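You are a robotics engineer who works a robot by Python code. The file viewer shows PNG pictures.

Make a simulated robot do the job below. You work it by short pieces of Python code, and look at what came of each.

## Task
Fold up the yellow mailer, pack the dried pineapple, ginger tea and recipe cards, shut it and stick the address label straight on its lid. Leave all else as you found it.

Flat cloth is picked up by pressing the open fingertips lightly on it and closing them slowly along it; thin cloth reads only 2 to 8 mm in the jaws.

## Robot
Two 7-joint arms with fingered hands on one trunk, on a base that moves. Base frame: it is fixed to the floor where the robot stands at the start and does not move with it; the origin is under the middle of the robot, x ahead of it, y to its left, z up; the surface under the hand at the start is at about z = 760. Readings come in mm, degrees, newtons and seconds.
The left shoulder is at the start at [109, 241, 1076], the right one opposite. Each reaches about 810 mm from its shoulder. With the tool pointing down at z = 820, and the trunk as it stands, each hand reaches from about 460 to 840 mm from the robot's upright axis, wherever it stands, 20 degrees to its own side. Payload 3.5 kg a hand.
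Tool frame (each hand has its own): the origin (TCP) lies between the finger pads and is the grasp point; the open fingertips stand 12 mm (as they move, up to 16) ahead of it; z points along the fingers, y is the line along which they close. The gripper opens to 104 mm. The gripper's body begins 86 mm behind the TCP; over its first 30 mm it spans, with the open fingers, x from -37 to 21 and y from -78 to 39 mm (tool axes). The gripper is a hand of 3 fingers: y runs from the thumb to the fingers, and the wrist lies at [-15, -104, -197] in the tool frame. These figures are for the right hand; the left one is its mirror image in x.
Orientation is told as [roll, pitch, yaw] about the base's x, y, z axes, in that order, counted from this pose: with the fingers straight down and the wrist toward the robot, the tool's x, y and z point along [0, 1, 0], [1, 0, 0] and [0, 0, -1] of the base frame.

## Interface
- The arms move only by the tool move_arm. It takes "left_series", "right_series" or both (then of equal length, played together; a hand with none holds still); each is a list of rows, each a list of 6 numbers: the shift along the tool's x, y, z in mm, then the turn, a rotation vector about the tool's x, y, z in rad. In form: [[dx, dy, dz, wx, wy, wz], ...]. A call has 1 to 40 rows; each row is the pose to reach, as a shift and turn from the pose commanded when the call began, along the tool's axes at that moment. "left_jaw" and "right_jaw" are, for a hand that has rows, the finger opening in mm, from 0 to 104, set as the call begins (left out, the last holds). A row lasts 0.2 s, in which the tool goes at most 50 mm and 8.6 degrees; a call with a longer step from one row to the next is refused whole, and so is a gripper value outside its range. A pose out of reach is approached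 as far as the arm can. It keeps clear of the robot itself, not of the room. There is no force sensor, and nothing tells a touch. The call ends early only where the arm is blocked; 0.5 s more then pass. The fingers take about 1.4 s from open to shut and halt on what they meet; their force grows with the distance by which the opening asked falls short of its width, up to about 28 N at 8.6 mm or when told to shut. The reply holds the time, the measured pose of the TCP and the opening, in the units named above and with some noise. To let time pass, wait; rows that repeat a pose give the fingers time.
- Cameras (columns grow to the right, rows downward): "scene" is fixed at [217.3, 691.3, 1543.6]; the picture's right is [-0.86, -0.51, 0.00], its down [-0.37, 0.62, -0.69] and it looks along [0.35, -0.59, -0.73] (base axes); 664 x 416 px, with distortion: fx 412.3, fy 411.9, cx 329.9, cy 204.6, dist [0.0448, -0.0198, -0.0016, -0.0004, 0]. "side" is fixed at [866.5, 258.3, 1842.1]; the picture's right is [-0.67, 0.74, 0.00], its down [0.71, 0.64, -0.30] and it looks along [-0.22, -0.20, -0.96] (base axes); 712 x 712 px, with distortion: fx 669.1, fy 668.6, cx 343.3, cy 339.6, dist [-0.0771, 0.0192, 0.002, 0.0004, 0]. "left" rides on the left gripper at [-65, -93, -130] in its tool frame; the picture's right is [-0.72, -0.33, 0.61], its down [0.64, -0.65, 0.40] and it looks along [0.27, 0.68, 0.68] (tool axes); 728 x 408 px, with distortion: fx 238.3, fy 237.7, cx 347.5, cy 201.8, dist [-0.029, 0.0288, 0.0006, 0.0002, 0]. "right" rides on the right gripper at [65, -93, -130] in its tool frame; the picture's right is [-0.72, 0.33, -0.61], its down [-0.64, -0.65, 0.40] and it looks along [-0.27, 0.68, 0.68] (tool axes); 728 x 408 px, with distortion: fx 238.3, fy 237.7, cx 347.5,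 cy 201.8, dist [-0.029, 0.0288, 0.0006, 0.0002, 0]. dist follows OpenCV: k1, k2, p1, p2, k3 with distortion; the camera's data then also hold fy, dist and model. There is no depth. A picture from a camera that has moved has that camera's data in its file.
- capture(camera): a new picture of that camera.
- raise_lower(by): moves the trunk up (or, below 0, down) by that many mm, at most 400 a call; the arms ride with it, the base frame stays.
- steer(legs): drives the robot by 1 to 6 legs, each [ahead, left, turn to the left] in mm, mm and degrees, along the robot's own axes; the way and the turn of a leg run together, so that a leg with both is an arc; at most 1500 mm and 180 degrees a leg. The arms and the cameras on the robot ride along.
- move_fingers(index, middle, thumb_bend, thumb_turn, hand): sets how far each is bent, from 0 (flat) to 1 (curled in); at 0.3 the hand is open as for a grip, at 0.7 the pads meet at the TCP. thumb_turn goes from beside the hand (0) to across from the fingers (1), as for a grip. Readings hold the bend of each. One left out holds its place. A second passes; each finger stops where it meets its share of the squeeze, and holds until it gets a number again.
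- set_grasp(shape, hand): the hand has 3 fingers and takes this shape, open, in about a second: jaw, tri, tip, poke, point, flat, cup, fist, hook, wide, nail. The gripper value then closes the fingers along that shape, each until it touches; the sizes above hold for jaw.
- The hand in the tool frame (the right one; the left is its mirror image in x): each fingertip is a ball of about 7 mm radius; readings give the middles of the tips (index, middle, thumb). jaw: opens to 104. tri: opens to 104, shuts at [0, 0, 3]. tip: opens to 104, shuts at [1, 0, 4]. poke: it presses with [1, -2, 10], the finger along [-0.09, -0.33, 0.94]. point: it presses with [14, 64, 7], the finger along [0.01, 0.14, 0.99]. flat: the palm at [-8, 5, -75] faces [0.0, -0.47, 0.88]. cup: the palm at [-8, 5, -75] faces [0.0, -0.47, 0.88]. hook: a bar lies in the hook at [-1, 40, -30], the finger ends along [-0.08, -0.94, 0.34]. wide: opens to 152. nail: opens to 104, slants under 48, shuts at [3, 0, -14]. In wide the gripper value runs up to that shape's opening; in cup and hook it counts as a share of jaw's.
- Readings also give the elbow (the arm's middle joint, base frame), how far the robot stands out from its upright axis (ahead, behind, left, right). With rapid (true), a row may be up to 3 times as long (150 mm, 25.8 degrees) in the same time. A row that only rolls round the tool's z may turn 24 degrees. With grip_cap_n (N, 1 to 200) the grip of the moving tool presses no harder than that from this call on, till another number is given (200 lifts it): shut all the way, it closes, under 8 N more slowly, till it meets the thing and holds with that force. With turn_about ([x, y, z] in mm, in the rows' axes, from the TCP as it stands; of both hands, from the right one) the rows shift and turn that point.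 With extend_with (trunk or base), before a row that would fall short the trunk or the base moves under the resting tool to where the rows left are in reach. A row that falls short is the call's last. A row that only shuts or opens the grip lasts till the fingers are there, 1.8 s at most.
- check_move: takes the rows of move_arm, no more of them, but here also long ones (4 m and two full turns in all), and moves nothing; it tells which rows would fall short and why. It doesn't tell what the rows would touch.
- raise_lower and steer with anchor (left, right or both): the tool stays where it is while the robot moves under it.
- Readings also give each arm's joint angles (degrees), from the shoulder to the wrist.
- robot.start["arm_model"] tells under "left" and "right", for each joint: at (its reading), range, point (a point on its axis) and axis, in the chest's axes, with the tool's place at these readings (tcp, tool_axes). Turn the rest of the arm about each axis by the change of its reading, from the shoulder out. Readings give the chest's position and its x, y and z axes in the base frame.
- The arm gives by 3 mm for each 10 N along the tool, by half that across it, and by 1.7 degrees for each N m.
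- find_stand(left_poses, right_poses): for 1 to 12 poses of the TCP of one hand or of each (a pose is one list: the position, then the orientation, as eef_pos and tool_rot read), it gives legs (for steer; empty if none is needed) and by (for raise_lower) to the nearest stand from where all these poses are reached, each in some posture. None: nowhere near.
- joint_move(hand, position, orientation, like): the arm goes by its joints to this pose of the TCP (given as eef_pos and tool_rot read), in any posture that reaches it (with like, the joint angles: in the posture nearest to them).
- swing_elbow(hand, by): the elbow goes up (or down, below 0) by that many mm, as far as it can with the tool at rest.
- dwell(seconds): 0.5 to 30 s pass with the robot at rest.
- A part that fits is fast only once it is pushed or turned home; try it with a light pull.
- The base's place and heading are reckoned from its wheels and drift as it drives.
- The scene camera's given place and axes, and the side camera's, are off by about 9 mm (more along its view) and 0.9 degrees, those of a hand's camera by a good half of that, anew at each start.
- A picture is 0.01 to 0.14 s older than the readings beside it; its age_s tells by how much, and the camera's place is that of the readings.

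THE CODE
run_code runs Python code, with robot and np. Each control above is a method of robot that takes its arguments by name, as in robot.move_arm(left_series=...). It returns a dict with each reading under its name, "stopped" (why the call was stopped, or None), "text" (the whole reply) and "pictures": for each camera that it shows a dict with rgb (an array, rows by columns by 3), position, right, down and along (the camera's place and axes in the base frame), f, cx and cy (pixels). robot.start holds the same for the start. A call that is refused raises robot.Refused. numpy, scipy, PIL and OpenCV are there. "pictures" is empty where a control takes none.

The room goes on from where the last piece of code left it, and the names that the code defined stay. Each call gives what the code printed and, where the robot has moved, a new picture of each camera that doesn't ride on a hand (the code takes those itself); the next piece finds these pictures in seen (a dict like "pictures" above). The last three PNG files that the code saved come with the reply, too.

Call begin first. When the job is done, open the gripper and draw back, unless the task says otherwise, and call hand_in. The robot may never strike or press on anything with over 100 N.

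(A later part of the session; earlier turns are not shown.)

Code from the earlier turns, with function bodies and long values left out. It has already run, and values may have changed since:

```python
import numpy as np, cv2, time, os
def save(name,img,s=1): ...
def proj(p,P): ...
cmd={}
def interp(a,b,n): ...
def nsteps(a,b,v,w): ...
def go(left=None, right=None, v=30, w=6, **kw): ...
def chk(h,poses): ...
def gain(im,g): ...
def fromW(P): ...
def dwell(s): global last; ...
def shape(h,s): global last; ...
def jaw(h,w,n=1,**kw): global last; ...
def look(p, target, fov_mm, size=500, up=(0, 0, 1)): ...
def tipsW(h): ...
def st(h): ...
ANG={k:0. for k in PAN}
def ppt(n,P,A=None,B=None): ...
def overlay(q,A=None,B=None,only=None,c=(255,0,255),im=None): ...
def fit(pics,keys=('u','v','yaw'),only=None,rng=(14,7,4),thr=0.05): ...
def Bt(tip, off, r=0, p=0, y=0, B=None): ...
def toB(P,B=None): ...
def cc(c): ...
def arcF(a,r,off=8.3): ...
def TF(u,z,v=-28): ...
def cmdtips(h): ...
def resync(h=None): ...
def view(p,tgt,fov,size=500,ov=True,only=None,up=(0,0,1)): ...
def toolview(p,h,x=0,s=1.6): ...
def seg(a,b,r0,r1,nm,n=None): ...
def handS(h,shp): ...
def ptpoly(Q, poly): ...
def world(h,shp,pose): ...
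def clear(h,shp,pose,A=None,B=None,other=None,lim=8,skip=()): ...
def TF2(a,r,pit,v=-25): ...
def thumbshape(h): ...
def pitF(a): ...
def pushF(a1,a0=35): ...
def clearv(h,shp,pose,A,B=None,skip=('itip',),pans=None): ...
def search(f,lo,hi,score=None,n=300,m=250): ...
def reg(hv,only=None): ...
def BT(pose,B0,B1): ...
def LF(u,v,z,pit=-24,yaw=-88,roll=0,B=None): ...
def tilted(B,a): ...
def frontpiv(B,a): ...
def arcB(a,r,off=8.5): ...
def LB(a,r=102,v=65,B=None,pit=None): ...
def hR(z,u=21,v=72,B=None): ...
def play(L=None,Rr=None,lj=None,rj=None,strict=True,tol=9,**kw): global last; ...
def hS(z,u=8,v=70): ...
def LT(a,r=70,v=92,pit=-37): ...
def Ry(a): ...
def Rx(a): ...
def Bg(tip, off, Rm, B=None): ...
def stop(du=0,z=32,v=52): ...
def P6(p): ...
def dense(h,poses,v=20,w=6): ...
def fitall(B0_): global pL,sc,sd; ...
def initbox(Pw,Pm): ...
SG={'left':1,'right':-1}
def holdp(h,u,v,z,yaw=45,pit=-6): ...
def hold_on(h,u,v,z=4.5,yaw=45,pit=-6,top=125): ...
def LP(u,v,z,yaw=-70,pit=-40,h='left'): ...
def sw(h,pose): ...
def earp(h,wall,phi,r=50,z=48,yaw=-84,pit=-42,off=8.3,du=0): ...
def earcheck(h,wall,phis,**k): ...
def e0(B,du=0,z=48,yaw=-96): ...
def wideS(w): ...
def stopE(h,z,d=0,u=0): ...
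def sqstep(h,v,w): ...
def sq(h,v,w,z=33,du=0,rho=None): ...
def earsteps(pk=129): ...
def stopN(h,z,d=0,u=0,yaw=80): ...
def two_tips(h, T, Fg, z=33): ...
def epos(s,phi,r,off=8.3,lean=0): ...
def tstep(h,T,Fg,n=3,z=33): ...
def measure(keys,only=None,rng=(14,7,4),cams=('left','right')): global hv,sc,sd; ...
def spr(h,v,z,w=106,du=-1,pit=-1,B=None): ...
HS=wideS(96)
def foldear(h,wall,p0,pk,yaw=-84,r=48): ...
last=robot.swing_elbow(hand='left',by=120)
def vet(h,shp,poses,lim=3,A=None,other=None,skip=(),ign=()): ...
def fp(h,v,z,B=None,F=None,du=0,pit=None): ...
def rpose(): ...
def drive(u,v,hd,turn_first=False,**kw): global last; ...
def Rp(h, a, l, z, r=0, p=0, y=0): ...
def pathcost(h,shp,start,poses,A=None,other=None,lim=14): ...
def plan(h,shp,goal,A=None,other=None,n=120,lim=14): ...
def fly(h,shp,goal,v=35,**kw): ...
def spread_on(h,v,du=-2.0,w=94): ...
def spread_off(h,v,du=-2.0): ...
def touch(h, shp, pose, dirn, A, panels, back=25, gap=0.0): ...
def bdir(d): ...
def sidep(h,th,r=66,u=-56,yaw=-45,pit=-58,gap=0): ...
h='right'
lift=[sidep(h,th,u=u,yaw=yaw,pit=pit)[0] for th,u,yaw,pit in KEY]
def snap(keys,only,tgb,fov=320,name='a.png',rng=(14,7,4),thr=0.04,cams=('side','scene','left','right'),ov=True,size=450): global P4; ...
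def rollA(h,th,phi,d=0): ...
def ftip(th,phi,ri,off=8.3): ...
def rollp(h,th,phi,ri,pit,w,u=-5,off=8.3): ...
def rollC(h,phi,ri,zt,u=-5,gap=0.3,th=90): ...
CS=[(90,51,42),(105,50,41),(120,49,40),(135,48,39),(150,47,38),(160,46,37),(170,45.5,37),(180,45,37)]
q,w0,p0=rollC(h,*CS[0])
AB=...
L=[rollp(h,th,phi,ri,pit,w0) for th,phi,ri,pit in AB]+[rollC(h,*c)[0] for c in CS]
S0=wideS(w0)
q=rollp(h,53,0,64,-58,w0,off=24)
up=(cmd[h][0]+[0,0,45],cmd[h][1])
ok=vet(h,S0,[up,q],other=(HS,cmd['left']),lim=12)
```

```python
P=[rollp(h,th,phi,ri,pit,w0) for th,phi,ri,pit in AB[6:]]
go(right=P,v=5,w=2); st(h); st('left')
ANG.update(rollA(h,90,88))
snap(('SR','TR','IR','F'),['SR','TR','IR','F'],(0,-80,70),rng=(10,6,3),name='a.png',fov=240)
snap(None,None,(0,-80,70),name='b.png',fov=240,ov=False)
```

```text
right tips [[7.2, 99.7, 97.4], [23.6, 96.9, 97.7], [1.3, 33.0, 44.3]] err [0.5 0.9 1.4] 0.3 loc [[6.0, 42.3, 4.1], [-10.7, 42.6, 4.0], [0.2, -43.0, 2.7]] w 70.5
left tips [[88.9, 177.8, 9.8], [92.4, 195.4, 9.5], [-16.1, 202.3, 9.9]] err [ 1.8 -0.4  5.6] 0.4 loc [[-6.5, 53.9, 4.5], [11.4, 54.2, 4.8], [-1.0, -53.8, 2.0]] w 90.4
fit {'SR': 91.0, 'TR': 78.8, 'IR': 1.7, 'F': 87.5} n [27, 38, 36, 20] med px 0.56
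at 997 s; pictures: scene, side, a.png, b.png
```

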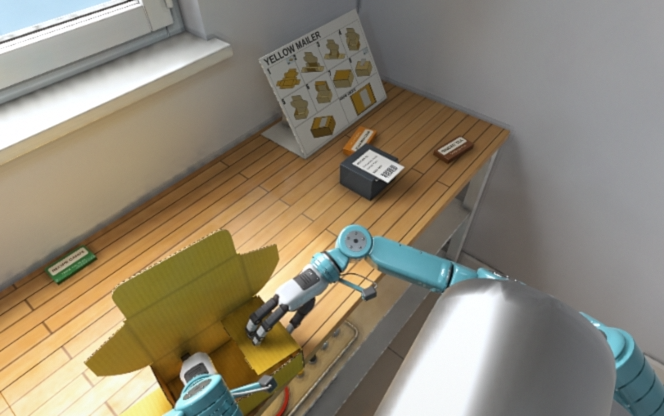

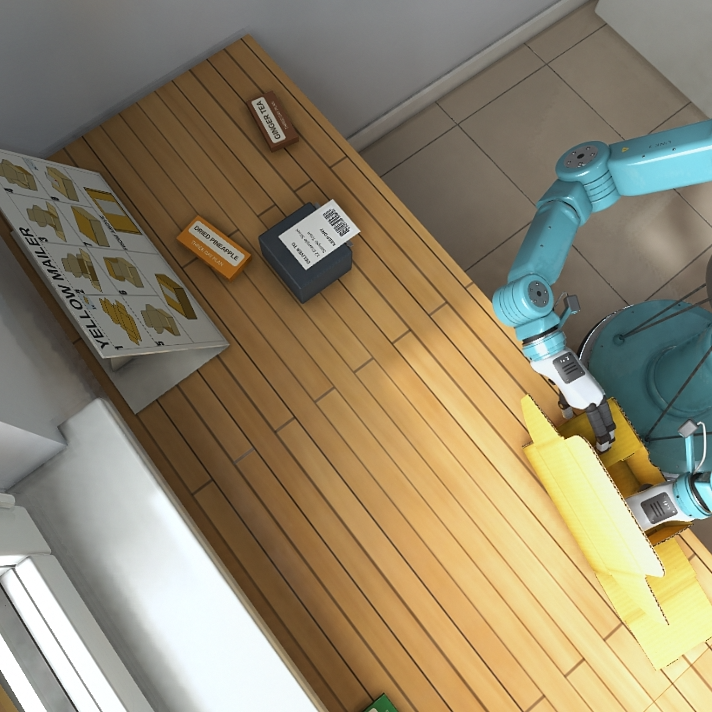

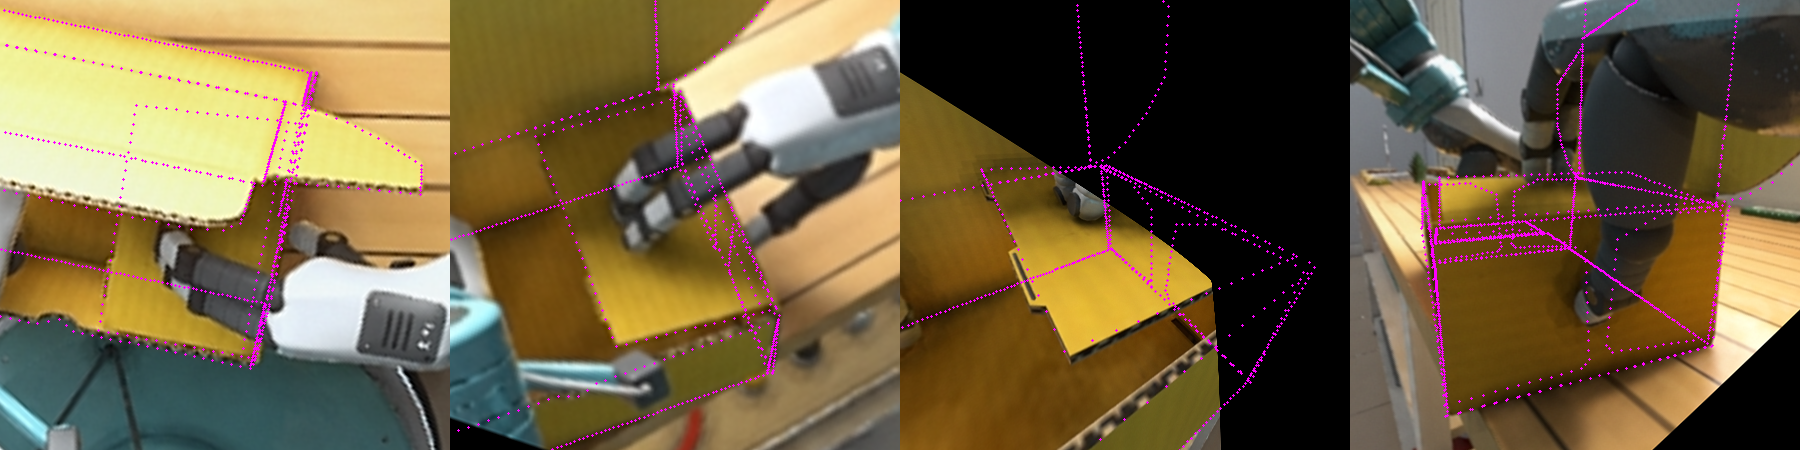

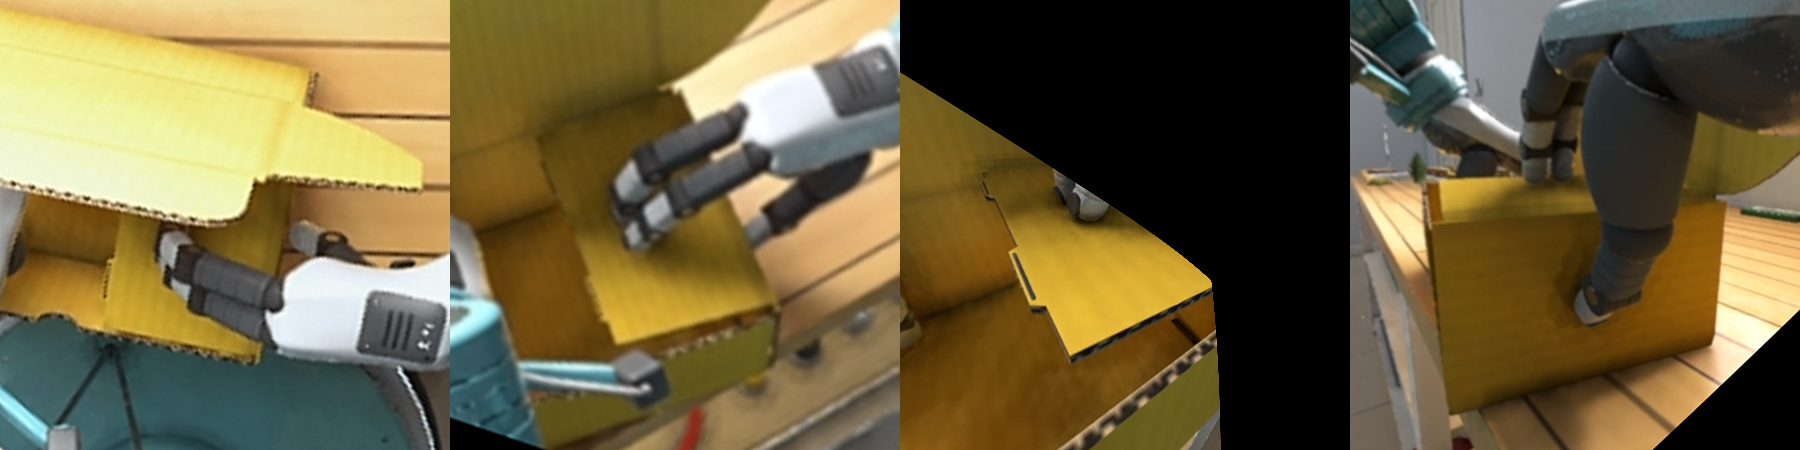

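```python
CSa=np.array(CS,float)
def stepC(h,phi,**kw):
    return rollC(h,phi,np.interp(phi,CSa[:,0],CSa[:,1]),np.interp(phi,CSa[:,0],CSa[:,2]),**kw)
def doC(h,phis,**kw):
    for phi in phis:
        q,w,pit=stepC(h,phi,**kw)
        play(**{('L' if h=='left' else 'Rr'):[q],('lj' if h=='left' else 'rj'):float(round(w,1))})
        T=np.array([toB(fromW(t)) for t in tipsW(h)])
        print(phi,round(w,1),last[h+'_grip_width'],'idx',np.round(T[0,1:],1),'mid',np.round(T[1,1:],1),'thumb',np.round(T[2,1:],1),'want',np.round(ftip(90,phi,np.interp(phi,CSa[:,0],CSa[:,1])),1))
doC(h,[99,107,115,122,129,136,142,148])
ANG.update(rollA(h,90,146,d=15))
snap(('SR','TR','IR'),['SR','TR','IR'],(0,-80,50),rng=(10,6,3),name='a.png',fov=240)
snap(None,None,(0,-80,50),name='b.png',fov=240,ov=False)
```

```text
99 65.4 64.2 idx [-53.1  87.9] mid [-51.8  88.4] thumb [-118.    43.4] want [54.2 87. ]
107 61.2 58.6 idx [-54.9  80. ] mid [-53.8  79.9] thumb [-116.8   43.5] want [54.9 79.6]
115 56.6 55.2 idx [-56.2  74.1] mid [-55.4  74.9] thumb [-118.6   43.4] want [56.5 72.5]
122 52.4 49.6 idx [-58.   67.5] mid [-57.1  68.4] thumb [-116.    43.4] want [58.6 66.6]
129 47.9 48.4 idx [-57.9  62.2] mid [-56.8  63. ] thumb [-117.2   41.6] want [61.4 61. ]
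136 43.2 44.6 idx [-63.3  57.3] mid [-61.9  57.1] thumb [-117.7   41.2] want [64.8 55.9]
142 39.0 39.2 idx [-66.5  54.2] mid [-66.2  54.6] thumb [-116.4   41.8] want [68.1 51.9]
148 34.7 33.5 idx [-72.   49.2] mid [-71.9  49.9] thumb [-116.7   41.3] want [71.8 48.3]
fit {'SR': 90.8, 'TR': 43.4, 'IR': 94.5} n [3, 6, 10, 9] med px 0.22
at 1004 s; pictures: scene, side, a.png, b.png
```

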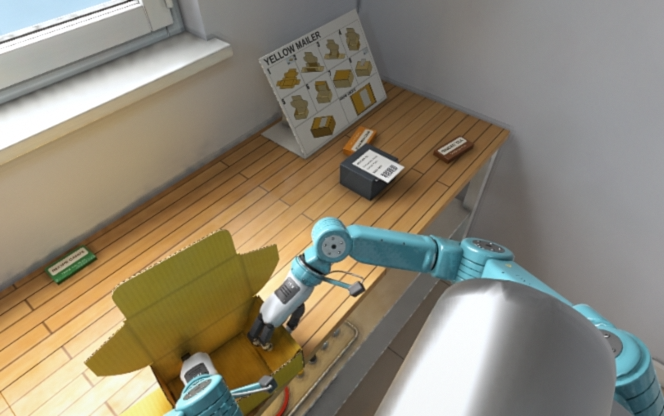

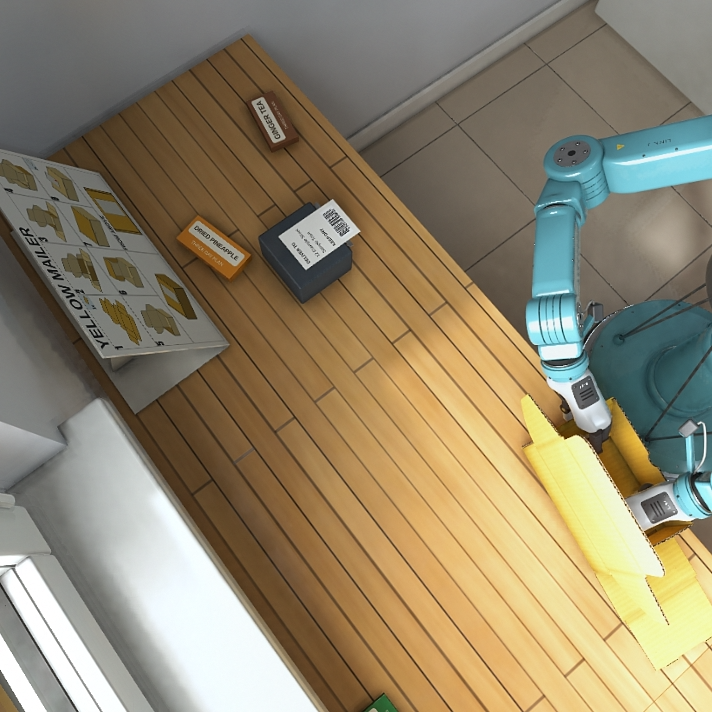

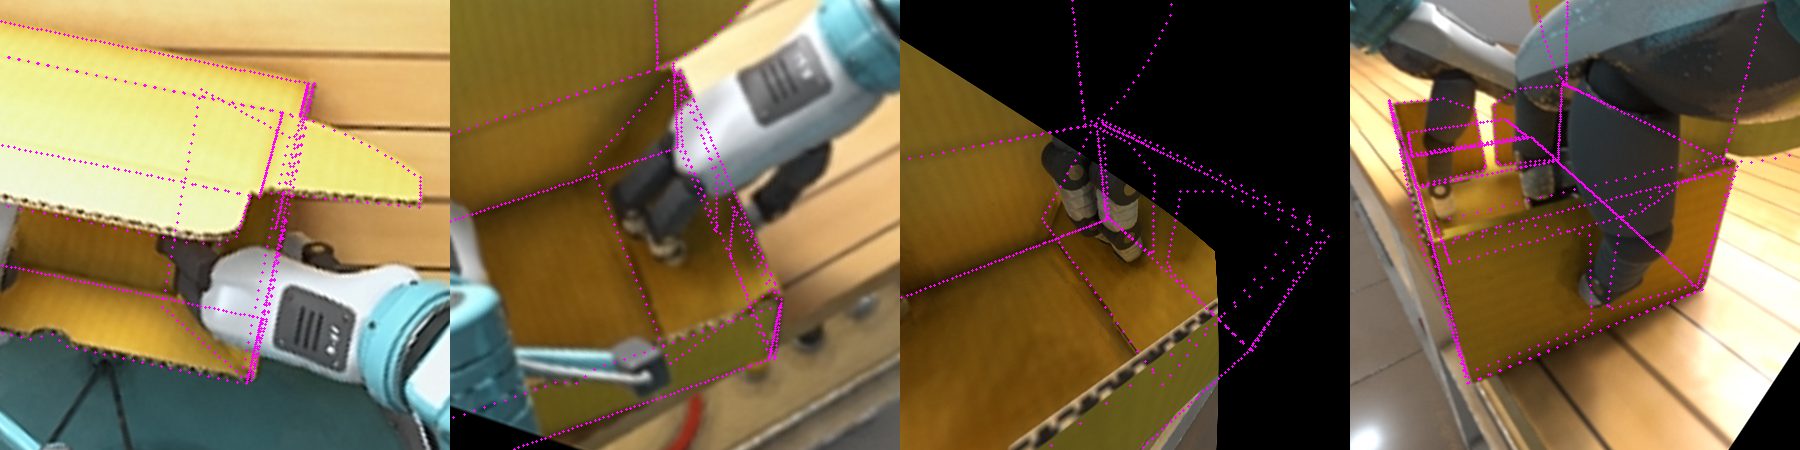

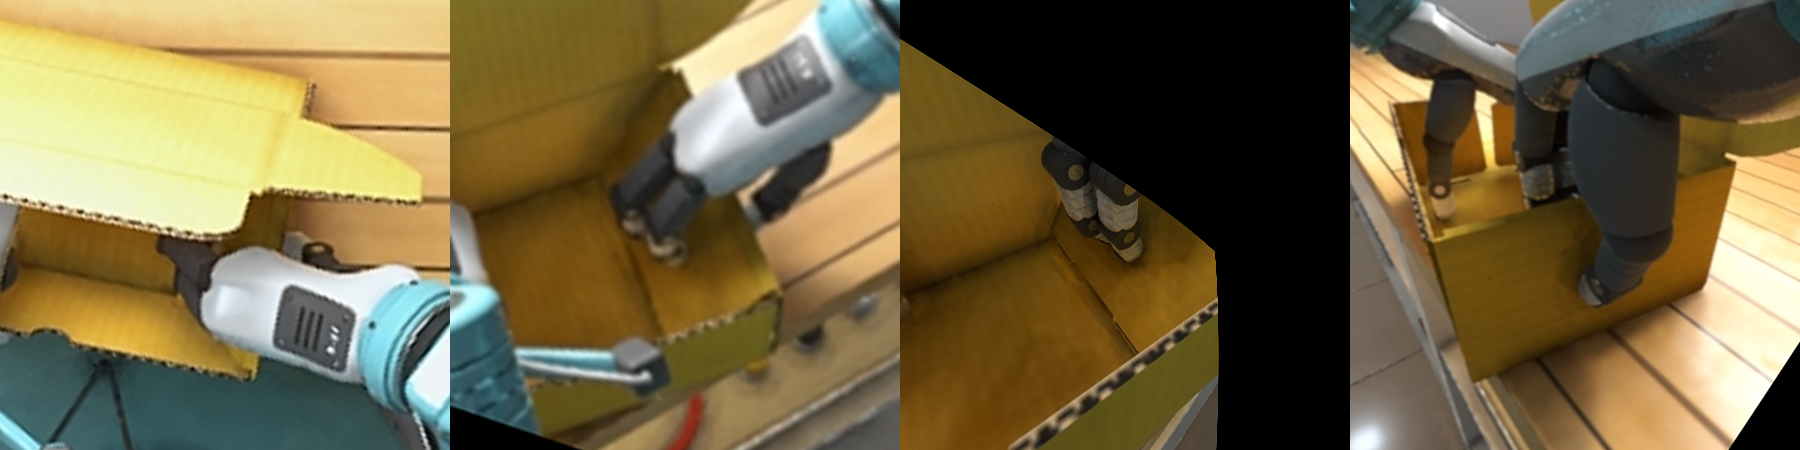

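```python
doC(h,[154,160,165,170])
ANG.update(rollA(h,90,168,d=0))
snap(None,None,(0,-95,30),name='a.png',fov=200,ov=False)
doC(h,[175,180]); dwell(1); st(h)
ANG.update(rollA(h,90,180,d=0))
snap(None,None,(0,-95,30),name='b.png',fov=200,ov=False)
```

```text
154 30.3 30.9 idx [-77.3  46.6] mid [-76.5  46.7] thumb [-115.3   40.7] want [75.8 45.2]
160 25.7 26.3 idx [-83.  45.] mid [-81.3  45.2] thumb [-114.7   41.1] want [80.1 42.7]
165 21.9 23.6 idx [-83.2  44. ] mid [-82.7  43.4] thumb [-114.8   41.8] want [83.7 40.7]
170 18.0 22.8 idx [-83.4  43.6] mid [-84.3  44. ] thumb [-115.9   41.9] want [87.5 39.1]
175 14.1 20.3 idx [-85.8  43.4] mid [-86.4  44. ] thumb [-116.6   42.6] want [91.3 37.8]
180 10.2 19.3 idx [-86.2  42.3] mid [-86.5  44.3] thumb [-116.7   43.7] want [95.2 36.8]
right tips [[0.7, 67.2, 42.3], [17.6, 63.9, 44.2], [1.5, 36.1, 43.7]] err [0.9 3.7 5.2] 0.8 loc [[6.6, 16.8, 3.9], [-10.6, 16.5, 2.0], [0.5, -13.7, 2.3]] w 19.3
at 1009 s; pictures: scene, side, a.png, b.png
```

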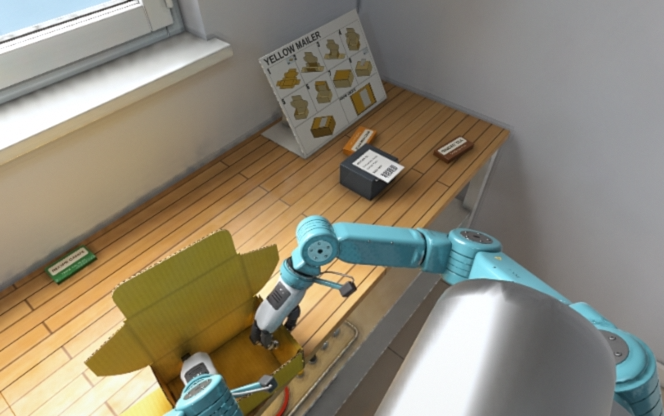

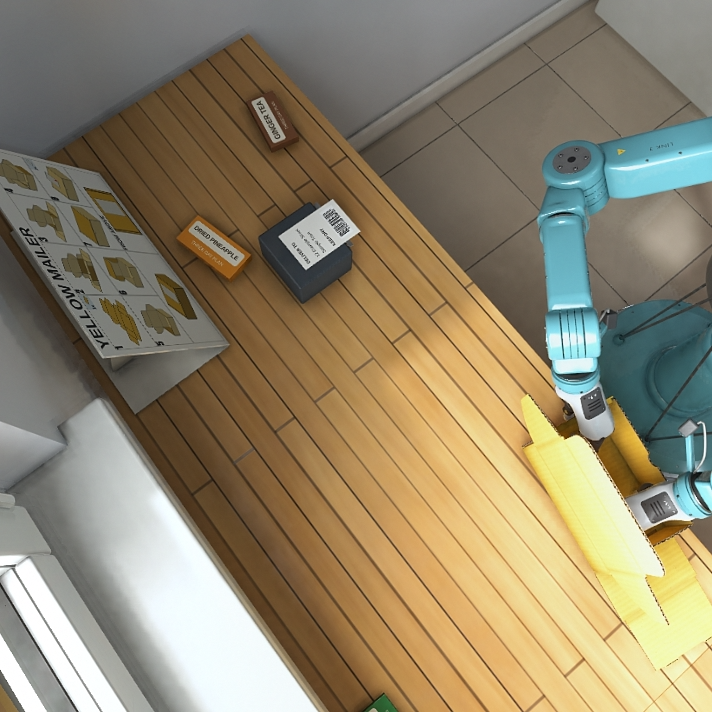

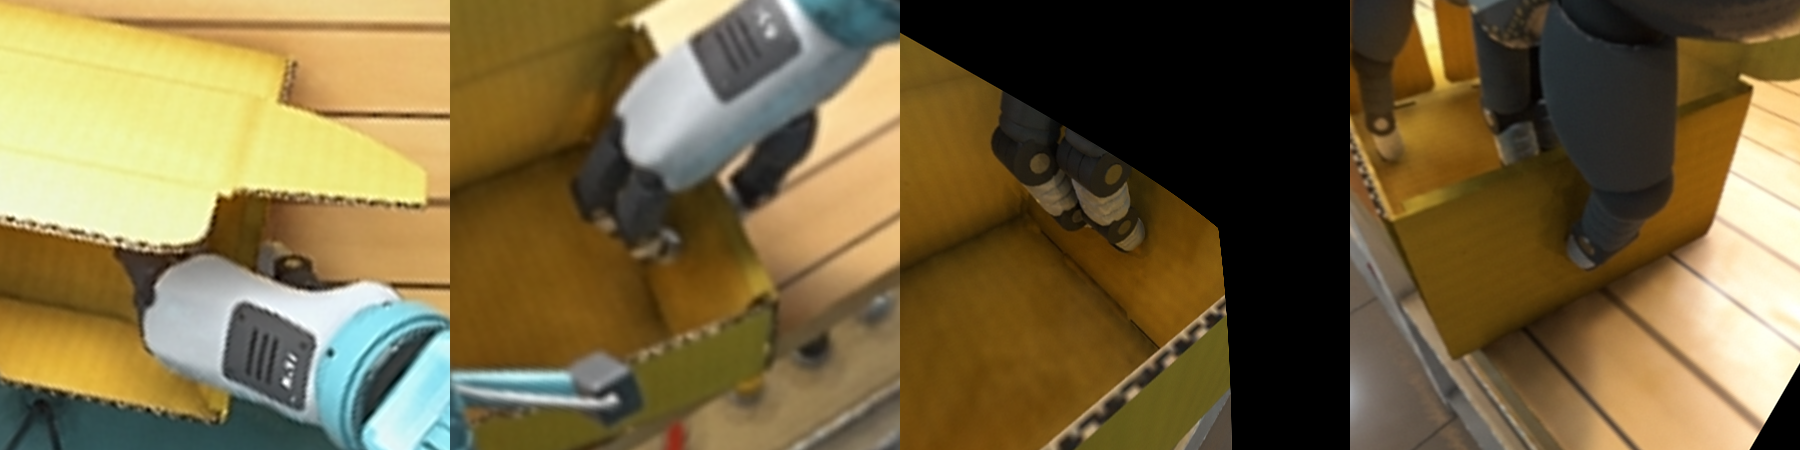

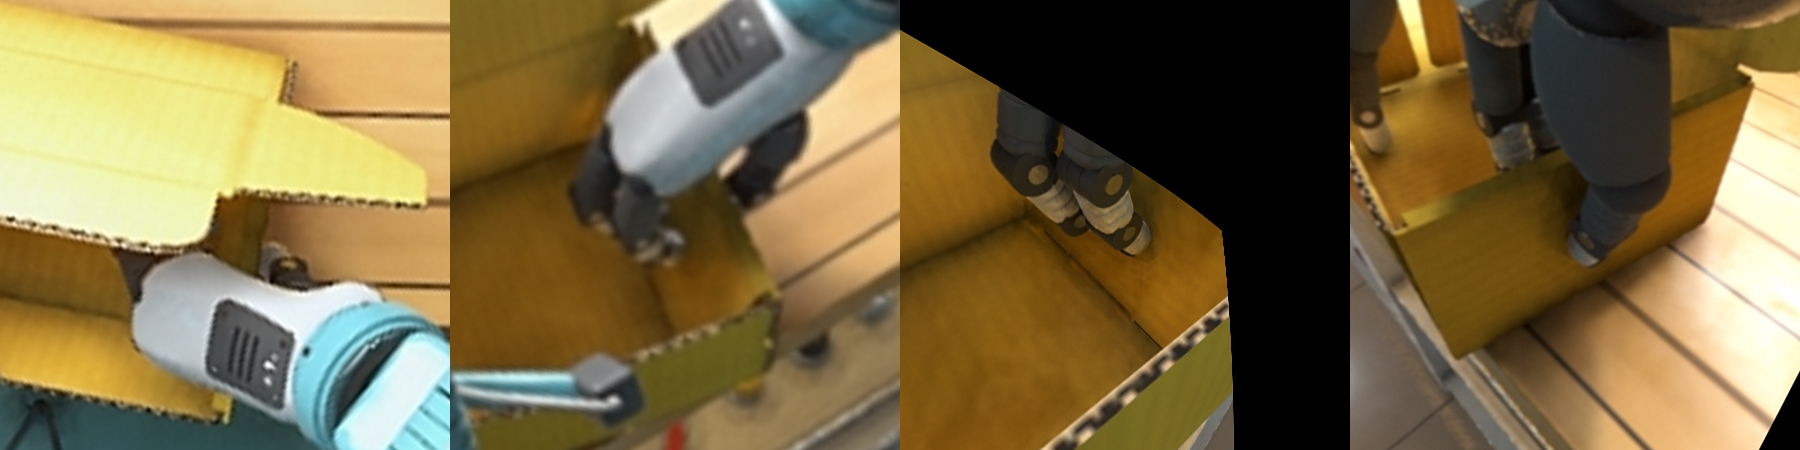

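```python
ANG.update(rollA(h,90,166,d=0))
i1=cc('left'); i2=cc('right')
q=look(i1,ppt('base',[[0,-90,3]])[0],150,(900,700))
im=gain(q['rgb']) if False else np.clip(q['rgb']*1.6,0,255).astype(np.uint8)
for v_,c in ((-104.2,(255,0,0)),(-94,(0,255,0)),(-84,(0,128,255))):
    for t in proj(q,ppt('base',[[u_,v_,1.25] for u_ in range(-70,71,5)])): cv2.circle(im,(int(t[0]),int(t[1])),1,c,-1)
q2=look(i2,ppt('base',[[-50,-106,78]])[0],90,(700,700))
save('a.png',np.hstack([im,overlay(q2,only=['SR','TR','IR','F','eFR'],im=np.clip(q2['rgb']*1.5,0,255).astype(np.uint8))]))
st('left')
```

```text
left tips [[88.5, 177.1, 10.1], [91.6, 194.3, 10.6], [-15.1, 201.4, 10.4]] err [ 1.4 -1.1  5.9] 0.4 loc [[-6.5, 53.9, 4.5], [11.0, 53.9, 4.0], [-0.9, -52.4, 1.8]] w 88.9
at 1009 s; pictures: a.png
```

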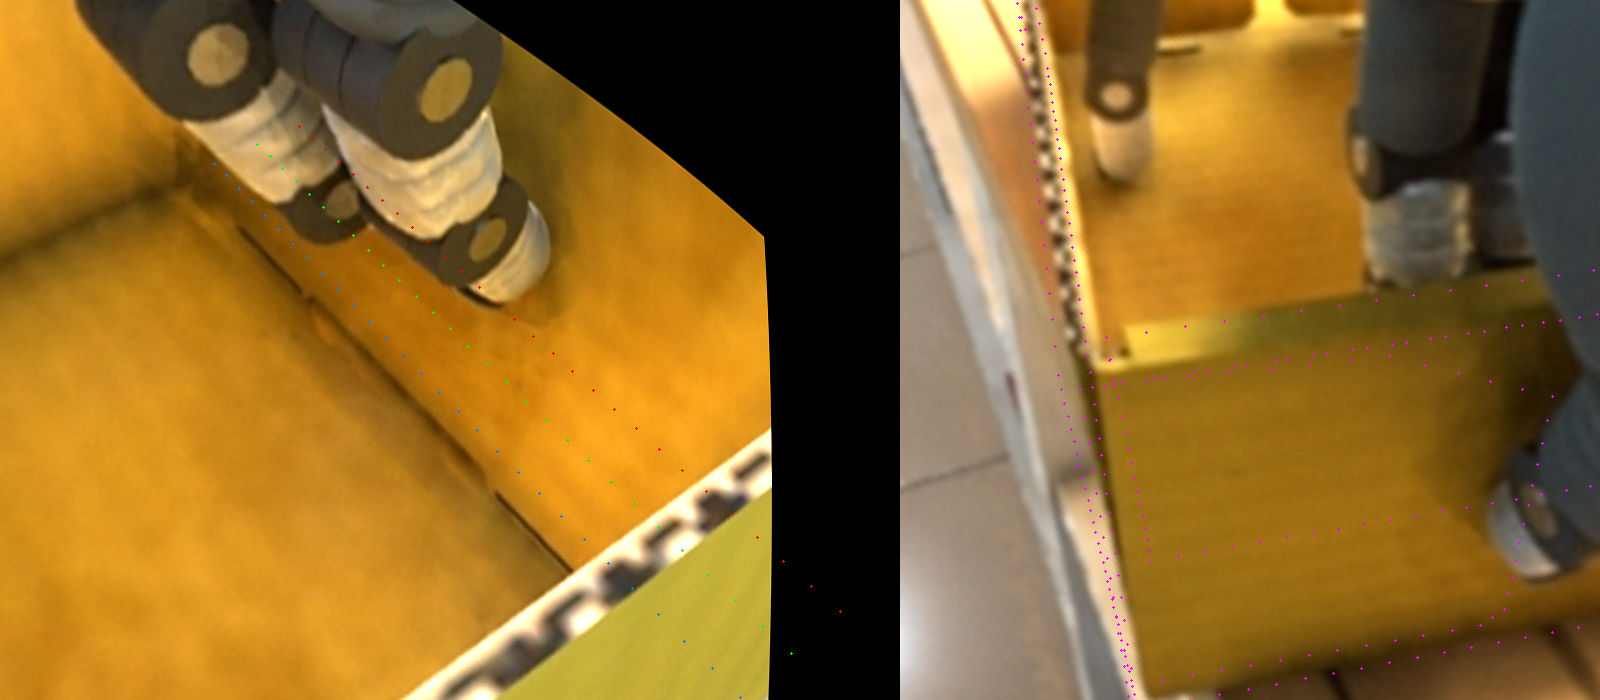

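```python
def pinchp(h,f,t,u=-5):
    f=np.array(f,float);t=np.array(t,float); d=f-t; pit=-np.degrees(np.arctan2(d[1],-d[0])); w=np.linalg.norm(d)-14.5
    return Bt((u,f[0]*SG[h],f[1]),(2.5*SG[h],6.5+w/2,4),0,pit,-90*SG[h]),w,pit
def doP(h,FT,u=-5,n=1):
    for f,t in FT:
        q,w,pit=pinchp(h,f,t,u)
        play(**{('L' if h=='left' else 'Rr'):interp(cmd[h],q,max(n,nsteps(cmd[h],q,10,3))),('lj' if h=='left' else 'rj'):float(round(max(w,0),1))})
        T=np.array([toB(fromW(t_)) for t_ in tipsW(h)])
        print(f,t,round(w,1),last[h+'_grip_width'],'idx',np.round(T[0,1:],1),'mid',np.round(T[1,1:],1),'thumb',np.round(T[2,1:],1))
print([np.round(ftip(90,p_,r_),1) for p_,r_ in ((152,48),(152,56),(152,66),(160,66),(165,66),(170,66),(180,66))])
q,w,pit=pinchp(h,(94,21),(119,20)); print(clear(h,wideS(w),q,rollA(h,90,180),lim=6))
q,w,pit=pinchp(h,(66,28),(120,20)); print(clear(h,wideS(w),q,rollA(h,90,152),lim=6))
doP(h,[((82,44),(120,41)),((74,46),(121,40)),((70,38),(122,30)),((65,29),(122,21))])
doP(h,[((70,26),(120,20)),((75,24),(119.5,20)),((79,23),(119,20)),((83,22.5),(118.5,20)),((87,22.5),(118,20))])
snap(None,None,(0,-95,30),name='a.png',fov=200,ov=False)
```

```text
[array([73.9, 45.1]), array([70.1, 38.1]), array([65.4, 29.2]), array([73.2, 23.9]), array([78.5, 21.2]), array([83.9, 18.9]), array([95.2, 15.8])]
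{'eFR:ttip': 0.1, 'eBR:mtip': 5.4, 'SR:ttip': -0.7, 'IR:mtip': 1.7, 'IR:itip': 0.7, 'IR:i2': 2.0}
{'eFR:ttip': 1.0, 'SR:ttip': 0.2, 'IR:mtip': -0.6, 'IR:itip': -1.4, 'IR:i2': 3.4}
(82, 44) (120, 41) 23.6 25.1 idx [-81.1  44.9] mid [-80.2  45.9] thumb [-118.1   42.1]
(74, 46) (121, 40) 32.9 39.1 idx [-68.5  46.4] mid [-69.4  46.2] thumb [-121.    41.1]
(70, 38) (122, 30) 38.1 35.9 idx [-68.1  38.1] mid [-69.3  38.2] thumb [-122.9   31.5]
(65, 29) (122, 21) 43.1 42.5 idx [-64.1  28.9] mid [-61.9  29.4] thumb [-120.8   21.3]
(70, 26) (120, 20) 35.9 33.1 idx [-77.6  26.5] mid [-76.1  25.9] thumb [-114.9   22.5]
(75, 24) (119.5, 20) 30.2 29.8 idx [-74.   24.3] mid [-73.2  24.8] thumb [-116.1   22.1]
(79, 23) (119, 20) 25.6 27.4 idx [-77.8  23.5] mid [-77.5  23.6] thumb [-115.4   22.1]
(83, 22.5) (118.5, 20) 21.1 23.8 idx [-79.5  23.1] mid [-79.3  23.4] thumb [-114.5   22.3]
(87, 22.5) (118, 20) 16.6 20.9 idx [-87.7  23.2] mid [-85.7  24.4] thumb [-115.    21.8]
at 1016 s; pictures: scene, side, a.png
```

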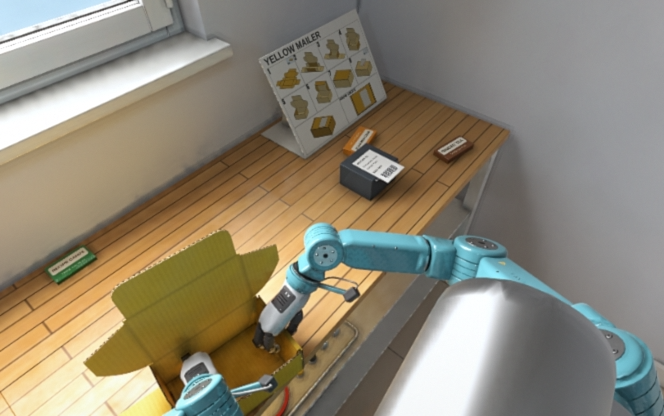

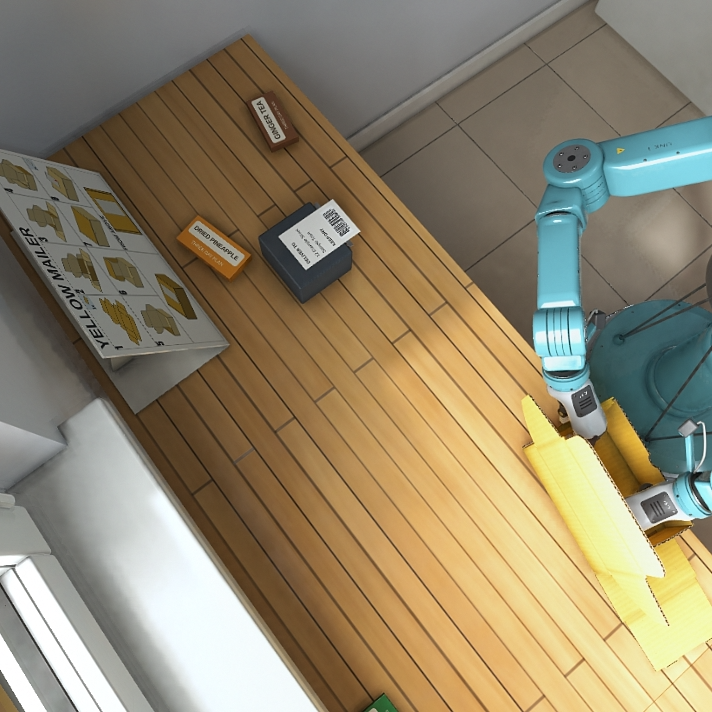

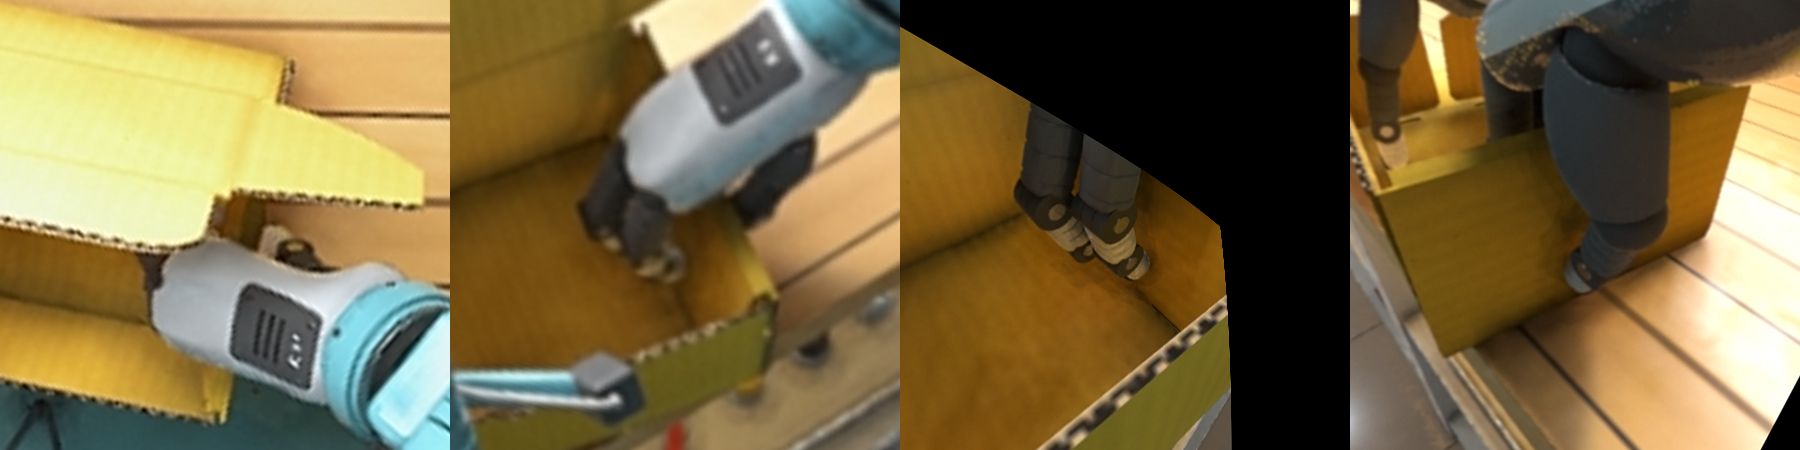

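```python
doP(h,[((89.5,22.5),(116.5,20)),((92,22),(115.5,20))],n=3); dwell(0.8); st(h)
snap(None,None,(0,-95,30),name='a.png',fov=200,ov=False)
i1=P4['left']; q=look(i1,ppt('base',[[0,-95,3]])[0],150,(900,700)); im=np.clip(q['rgb']*1.6,0,255).astype(np.uint8)
for v_,c in ((-104.2,(255,0,0)),(-94,(0,255,0)),(-84,(0,128,255))):
    for t in proj(q,ppt('base',[[u_,v_,1.25] for u_ in range(-70,71,5)])): cv2.circle(im,(int(t[0]),int(t[1])),1,c,-1)
save('b.png',im)
fit([P4['side'],P4['scene']],only=['SL','TL','IL'],rng=(8,4))
```

```text
(89.5, 22.5) (116.5, 20) 12.6 16.7 idx [-89.7  22.3] mid [-88.6  24. ] thumb [-114.7   21.4]
(92, 22) (115.5, 20) 9.1 10.8 idx [-93.8  22.8] mid [-93.3  23.1] thumb [-113.6   21.4]
right tips [[0.2, 60.8, 23.2], [18.0, 57.8, 24.1], [2.7, 37.6, 22.5]] err [ 0.8 -0.6  0.6] 0.2 loc [[6.7, 11.0, 3.4], [-11.3, 11.2, 2.5], [0.1, -11.4, 2.1]] w 14.1
fit {'u': 31.8, 'v': 152.1, 'yaw': -9.6} n [29, 2] med px 0.16
at 1020 s; pictures: scene, side, a.png, b.png
```

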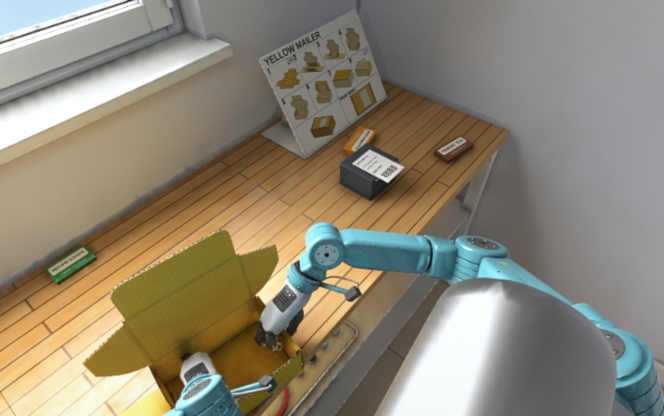

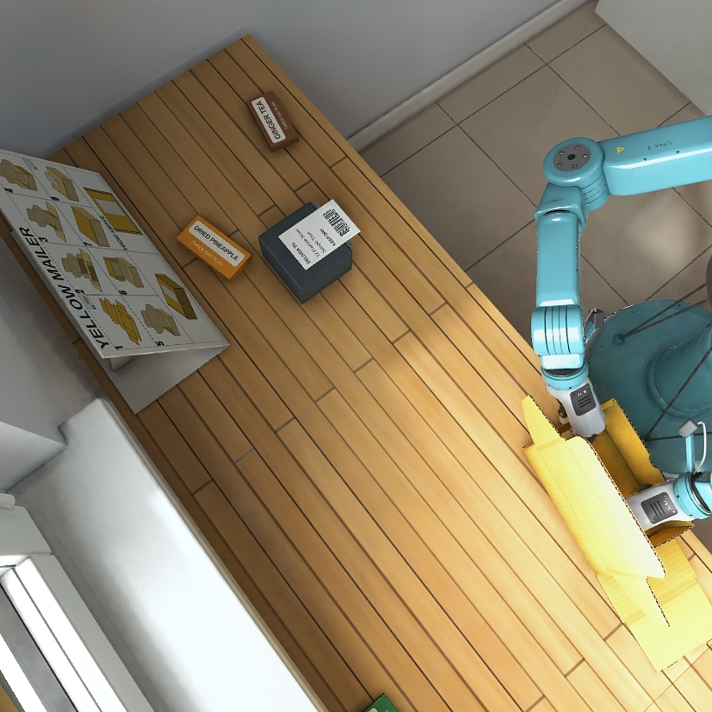

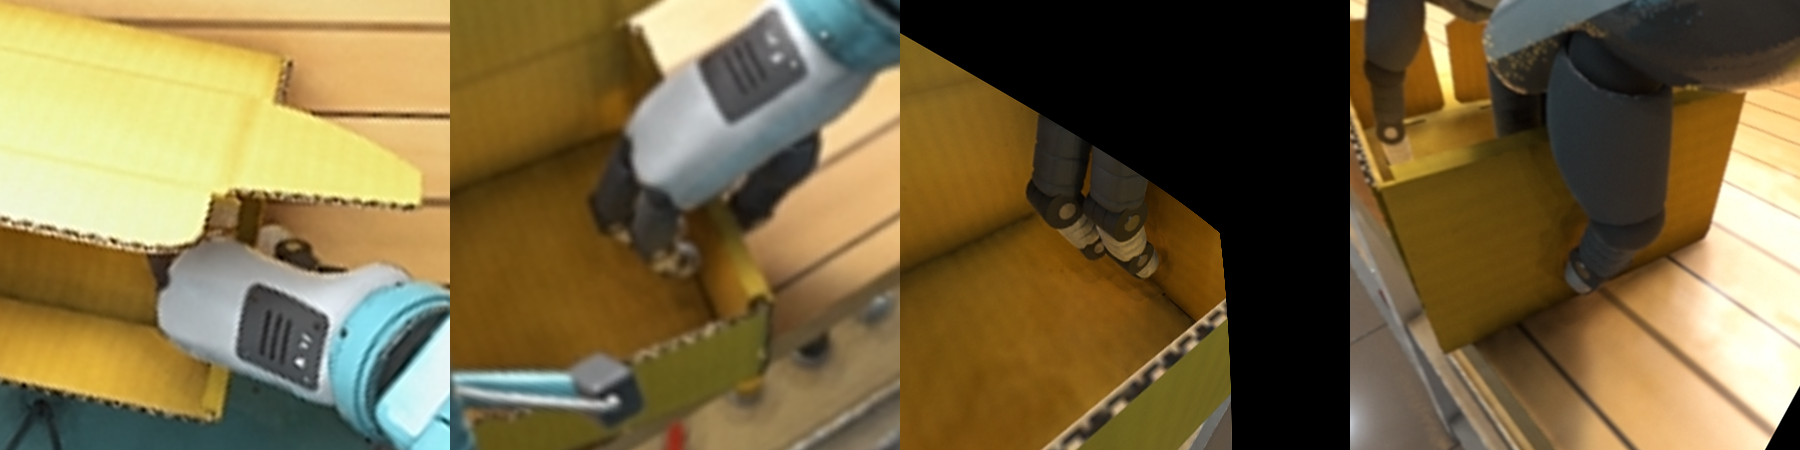

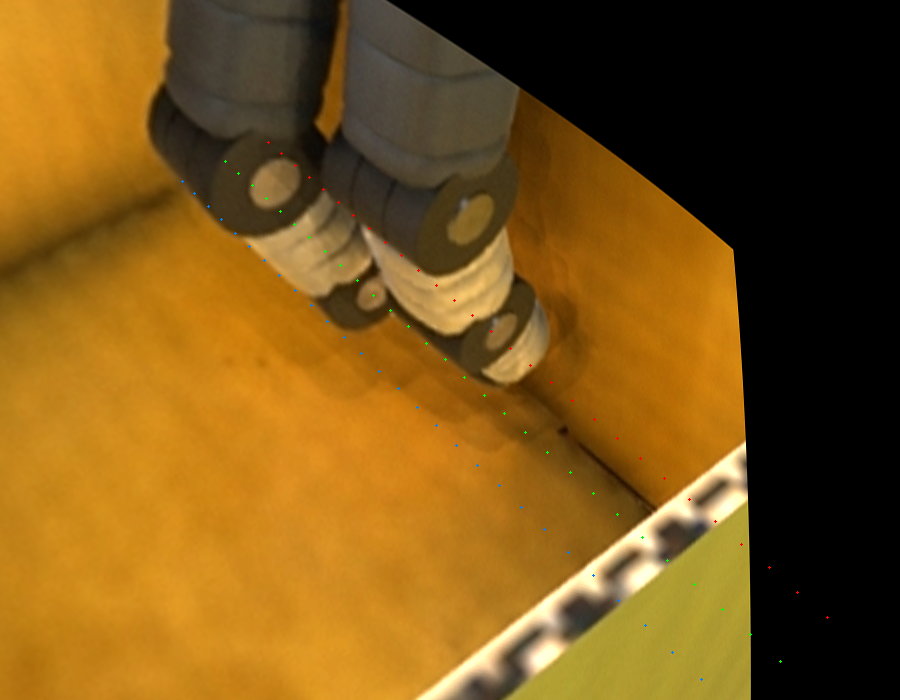

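```python
jaw(h,2); dwell(1); st(h)
jaw(h,20); dwell(1.0); jaw(h,40); dwell(1.0); st(h)
ANG.update(rollA(h,90,180))
snap(None,None,(0,-95,30),name='a.png',fov=200,ov=False)
```

```text
right tips [[2.6, 58.4, 23.3], [13.4, 56.0, 23.5], [2.6, 38.6, 21.6]] err [-1.3 -0.8 -0.6] 0.1 loc [[1.9, 9.7, 1.9], [-9.2, 9.3, 1.7], [-1.6, -9.8, 2.0]] w 9.3
right tips [[3.3, 79.3, 21.7], [18.9, 75.9, 21.9], [-1.3, 23.3, 17.8]] err [ 0.3  1.5 -1.2] 0.2 loc [[6.0, 27.7, 4.5], [-10.0, 27.1, 4.3], [0.7, -28.4, 3.5]] w 39.9
at 1025 s; pictures: scene, side, a.png
```

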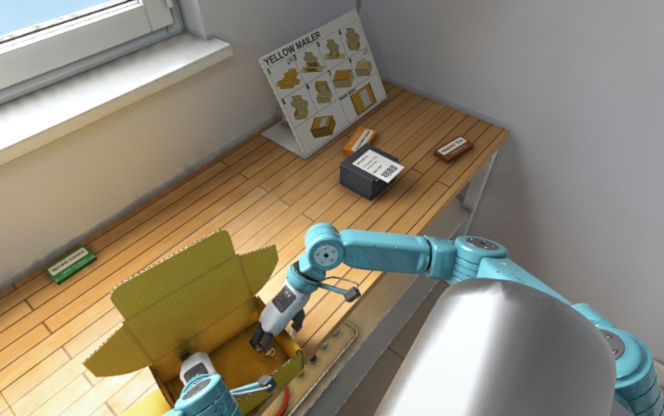

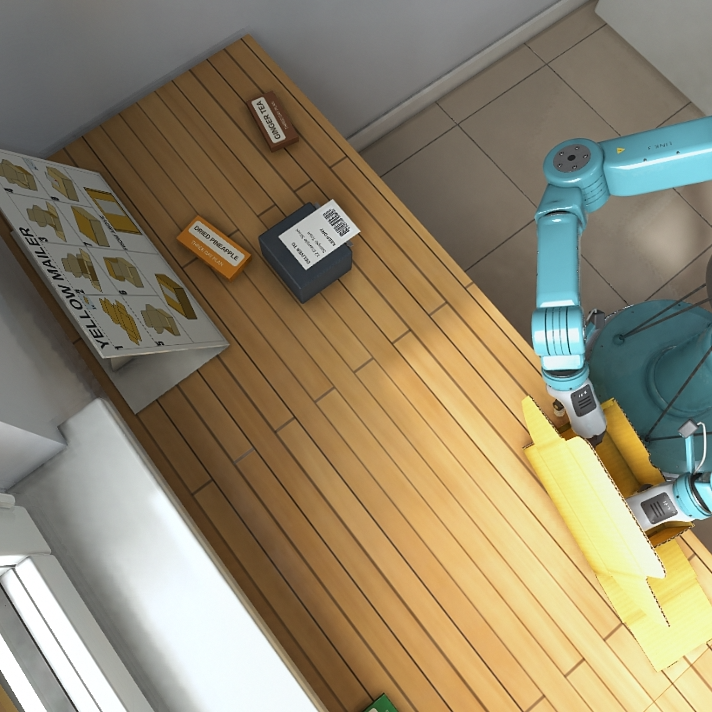

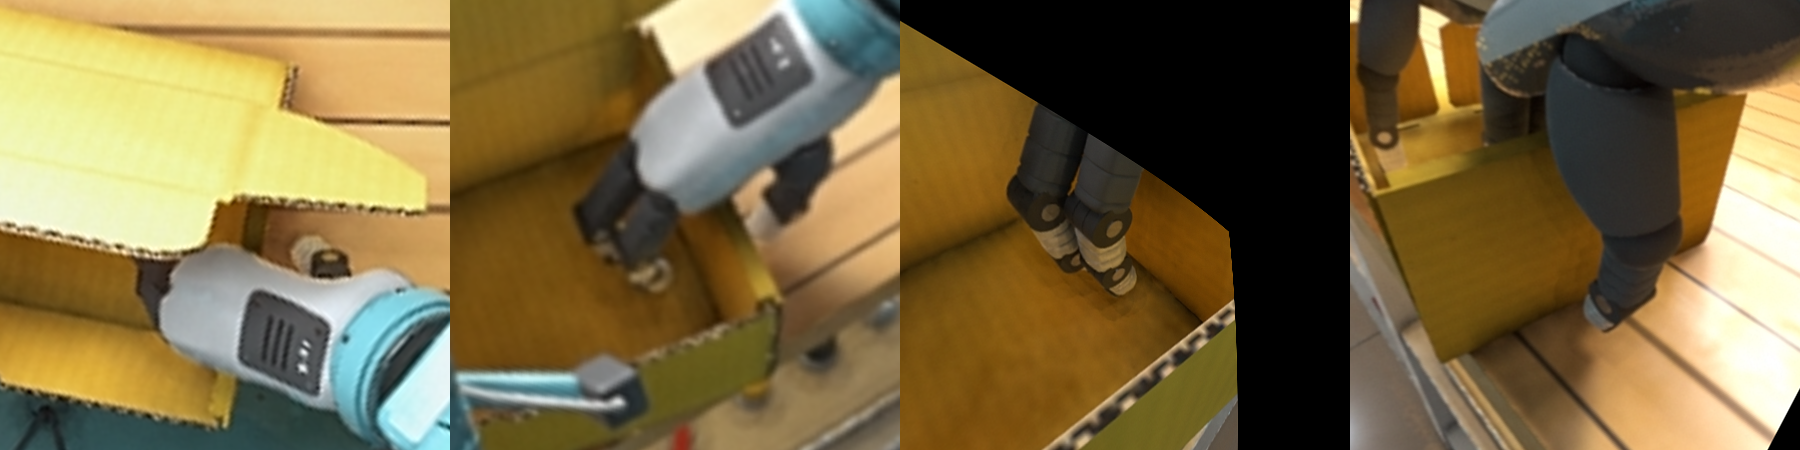

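```python
q=cmd[h]; go(right=[(q[0]+[0,0,95],q[1]),(q[0]+[0,0,130]+bdir([-40,-50,0]),q[1])],v=18)
sd=cc('side'); sc=cc('scene'); hv=[cc('left'),cc('right')]
fit([sd,sc]+hv,keys=('u','v','yaw','F','B','lid','SR'),only=['base','F','B','lid','tuck','dL','dR','SR','SL','TL','IL'],rng=(8,4))
snap(None,None,(0,-100,40),name='a.png',fov=220,ov=True)
snap(None,None,(0,-100,40),name='b.png',fov=220,ov=False)
i1=P4['left']; q=look(i1,ppt('base',[[0,-100,3]])[0],170,(900,700)); im=np.clip(q['rgb']*1.6,0,255).astype(np.uint8)
for v_,c in ((-104.2,(255,0,0)),(-94,(0,255,0))):
    for t in proj(q,ppt('base',[[u_,v_,1.25] for u_ in range(-70,71,5)])): cv2.circle(im,(int(t[0]),int(t[1])),1,c,-1)
save('c.png',im)
```

```text
fit {'u': 31.2, 'v': 152.3, 'yaw': -9.6, 'F': 87.2, 'B': 86.8, 'lid': 0.9, 'SR': 89.7} n [81, 106, 21, 65] med px 0.51
at 1028 s; pictures: scene, side, a.png, b.png, c.png
```

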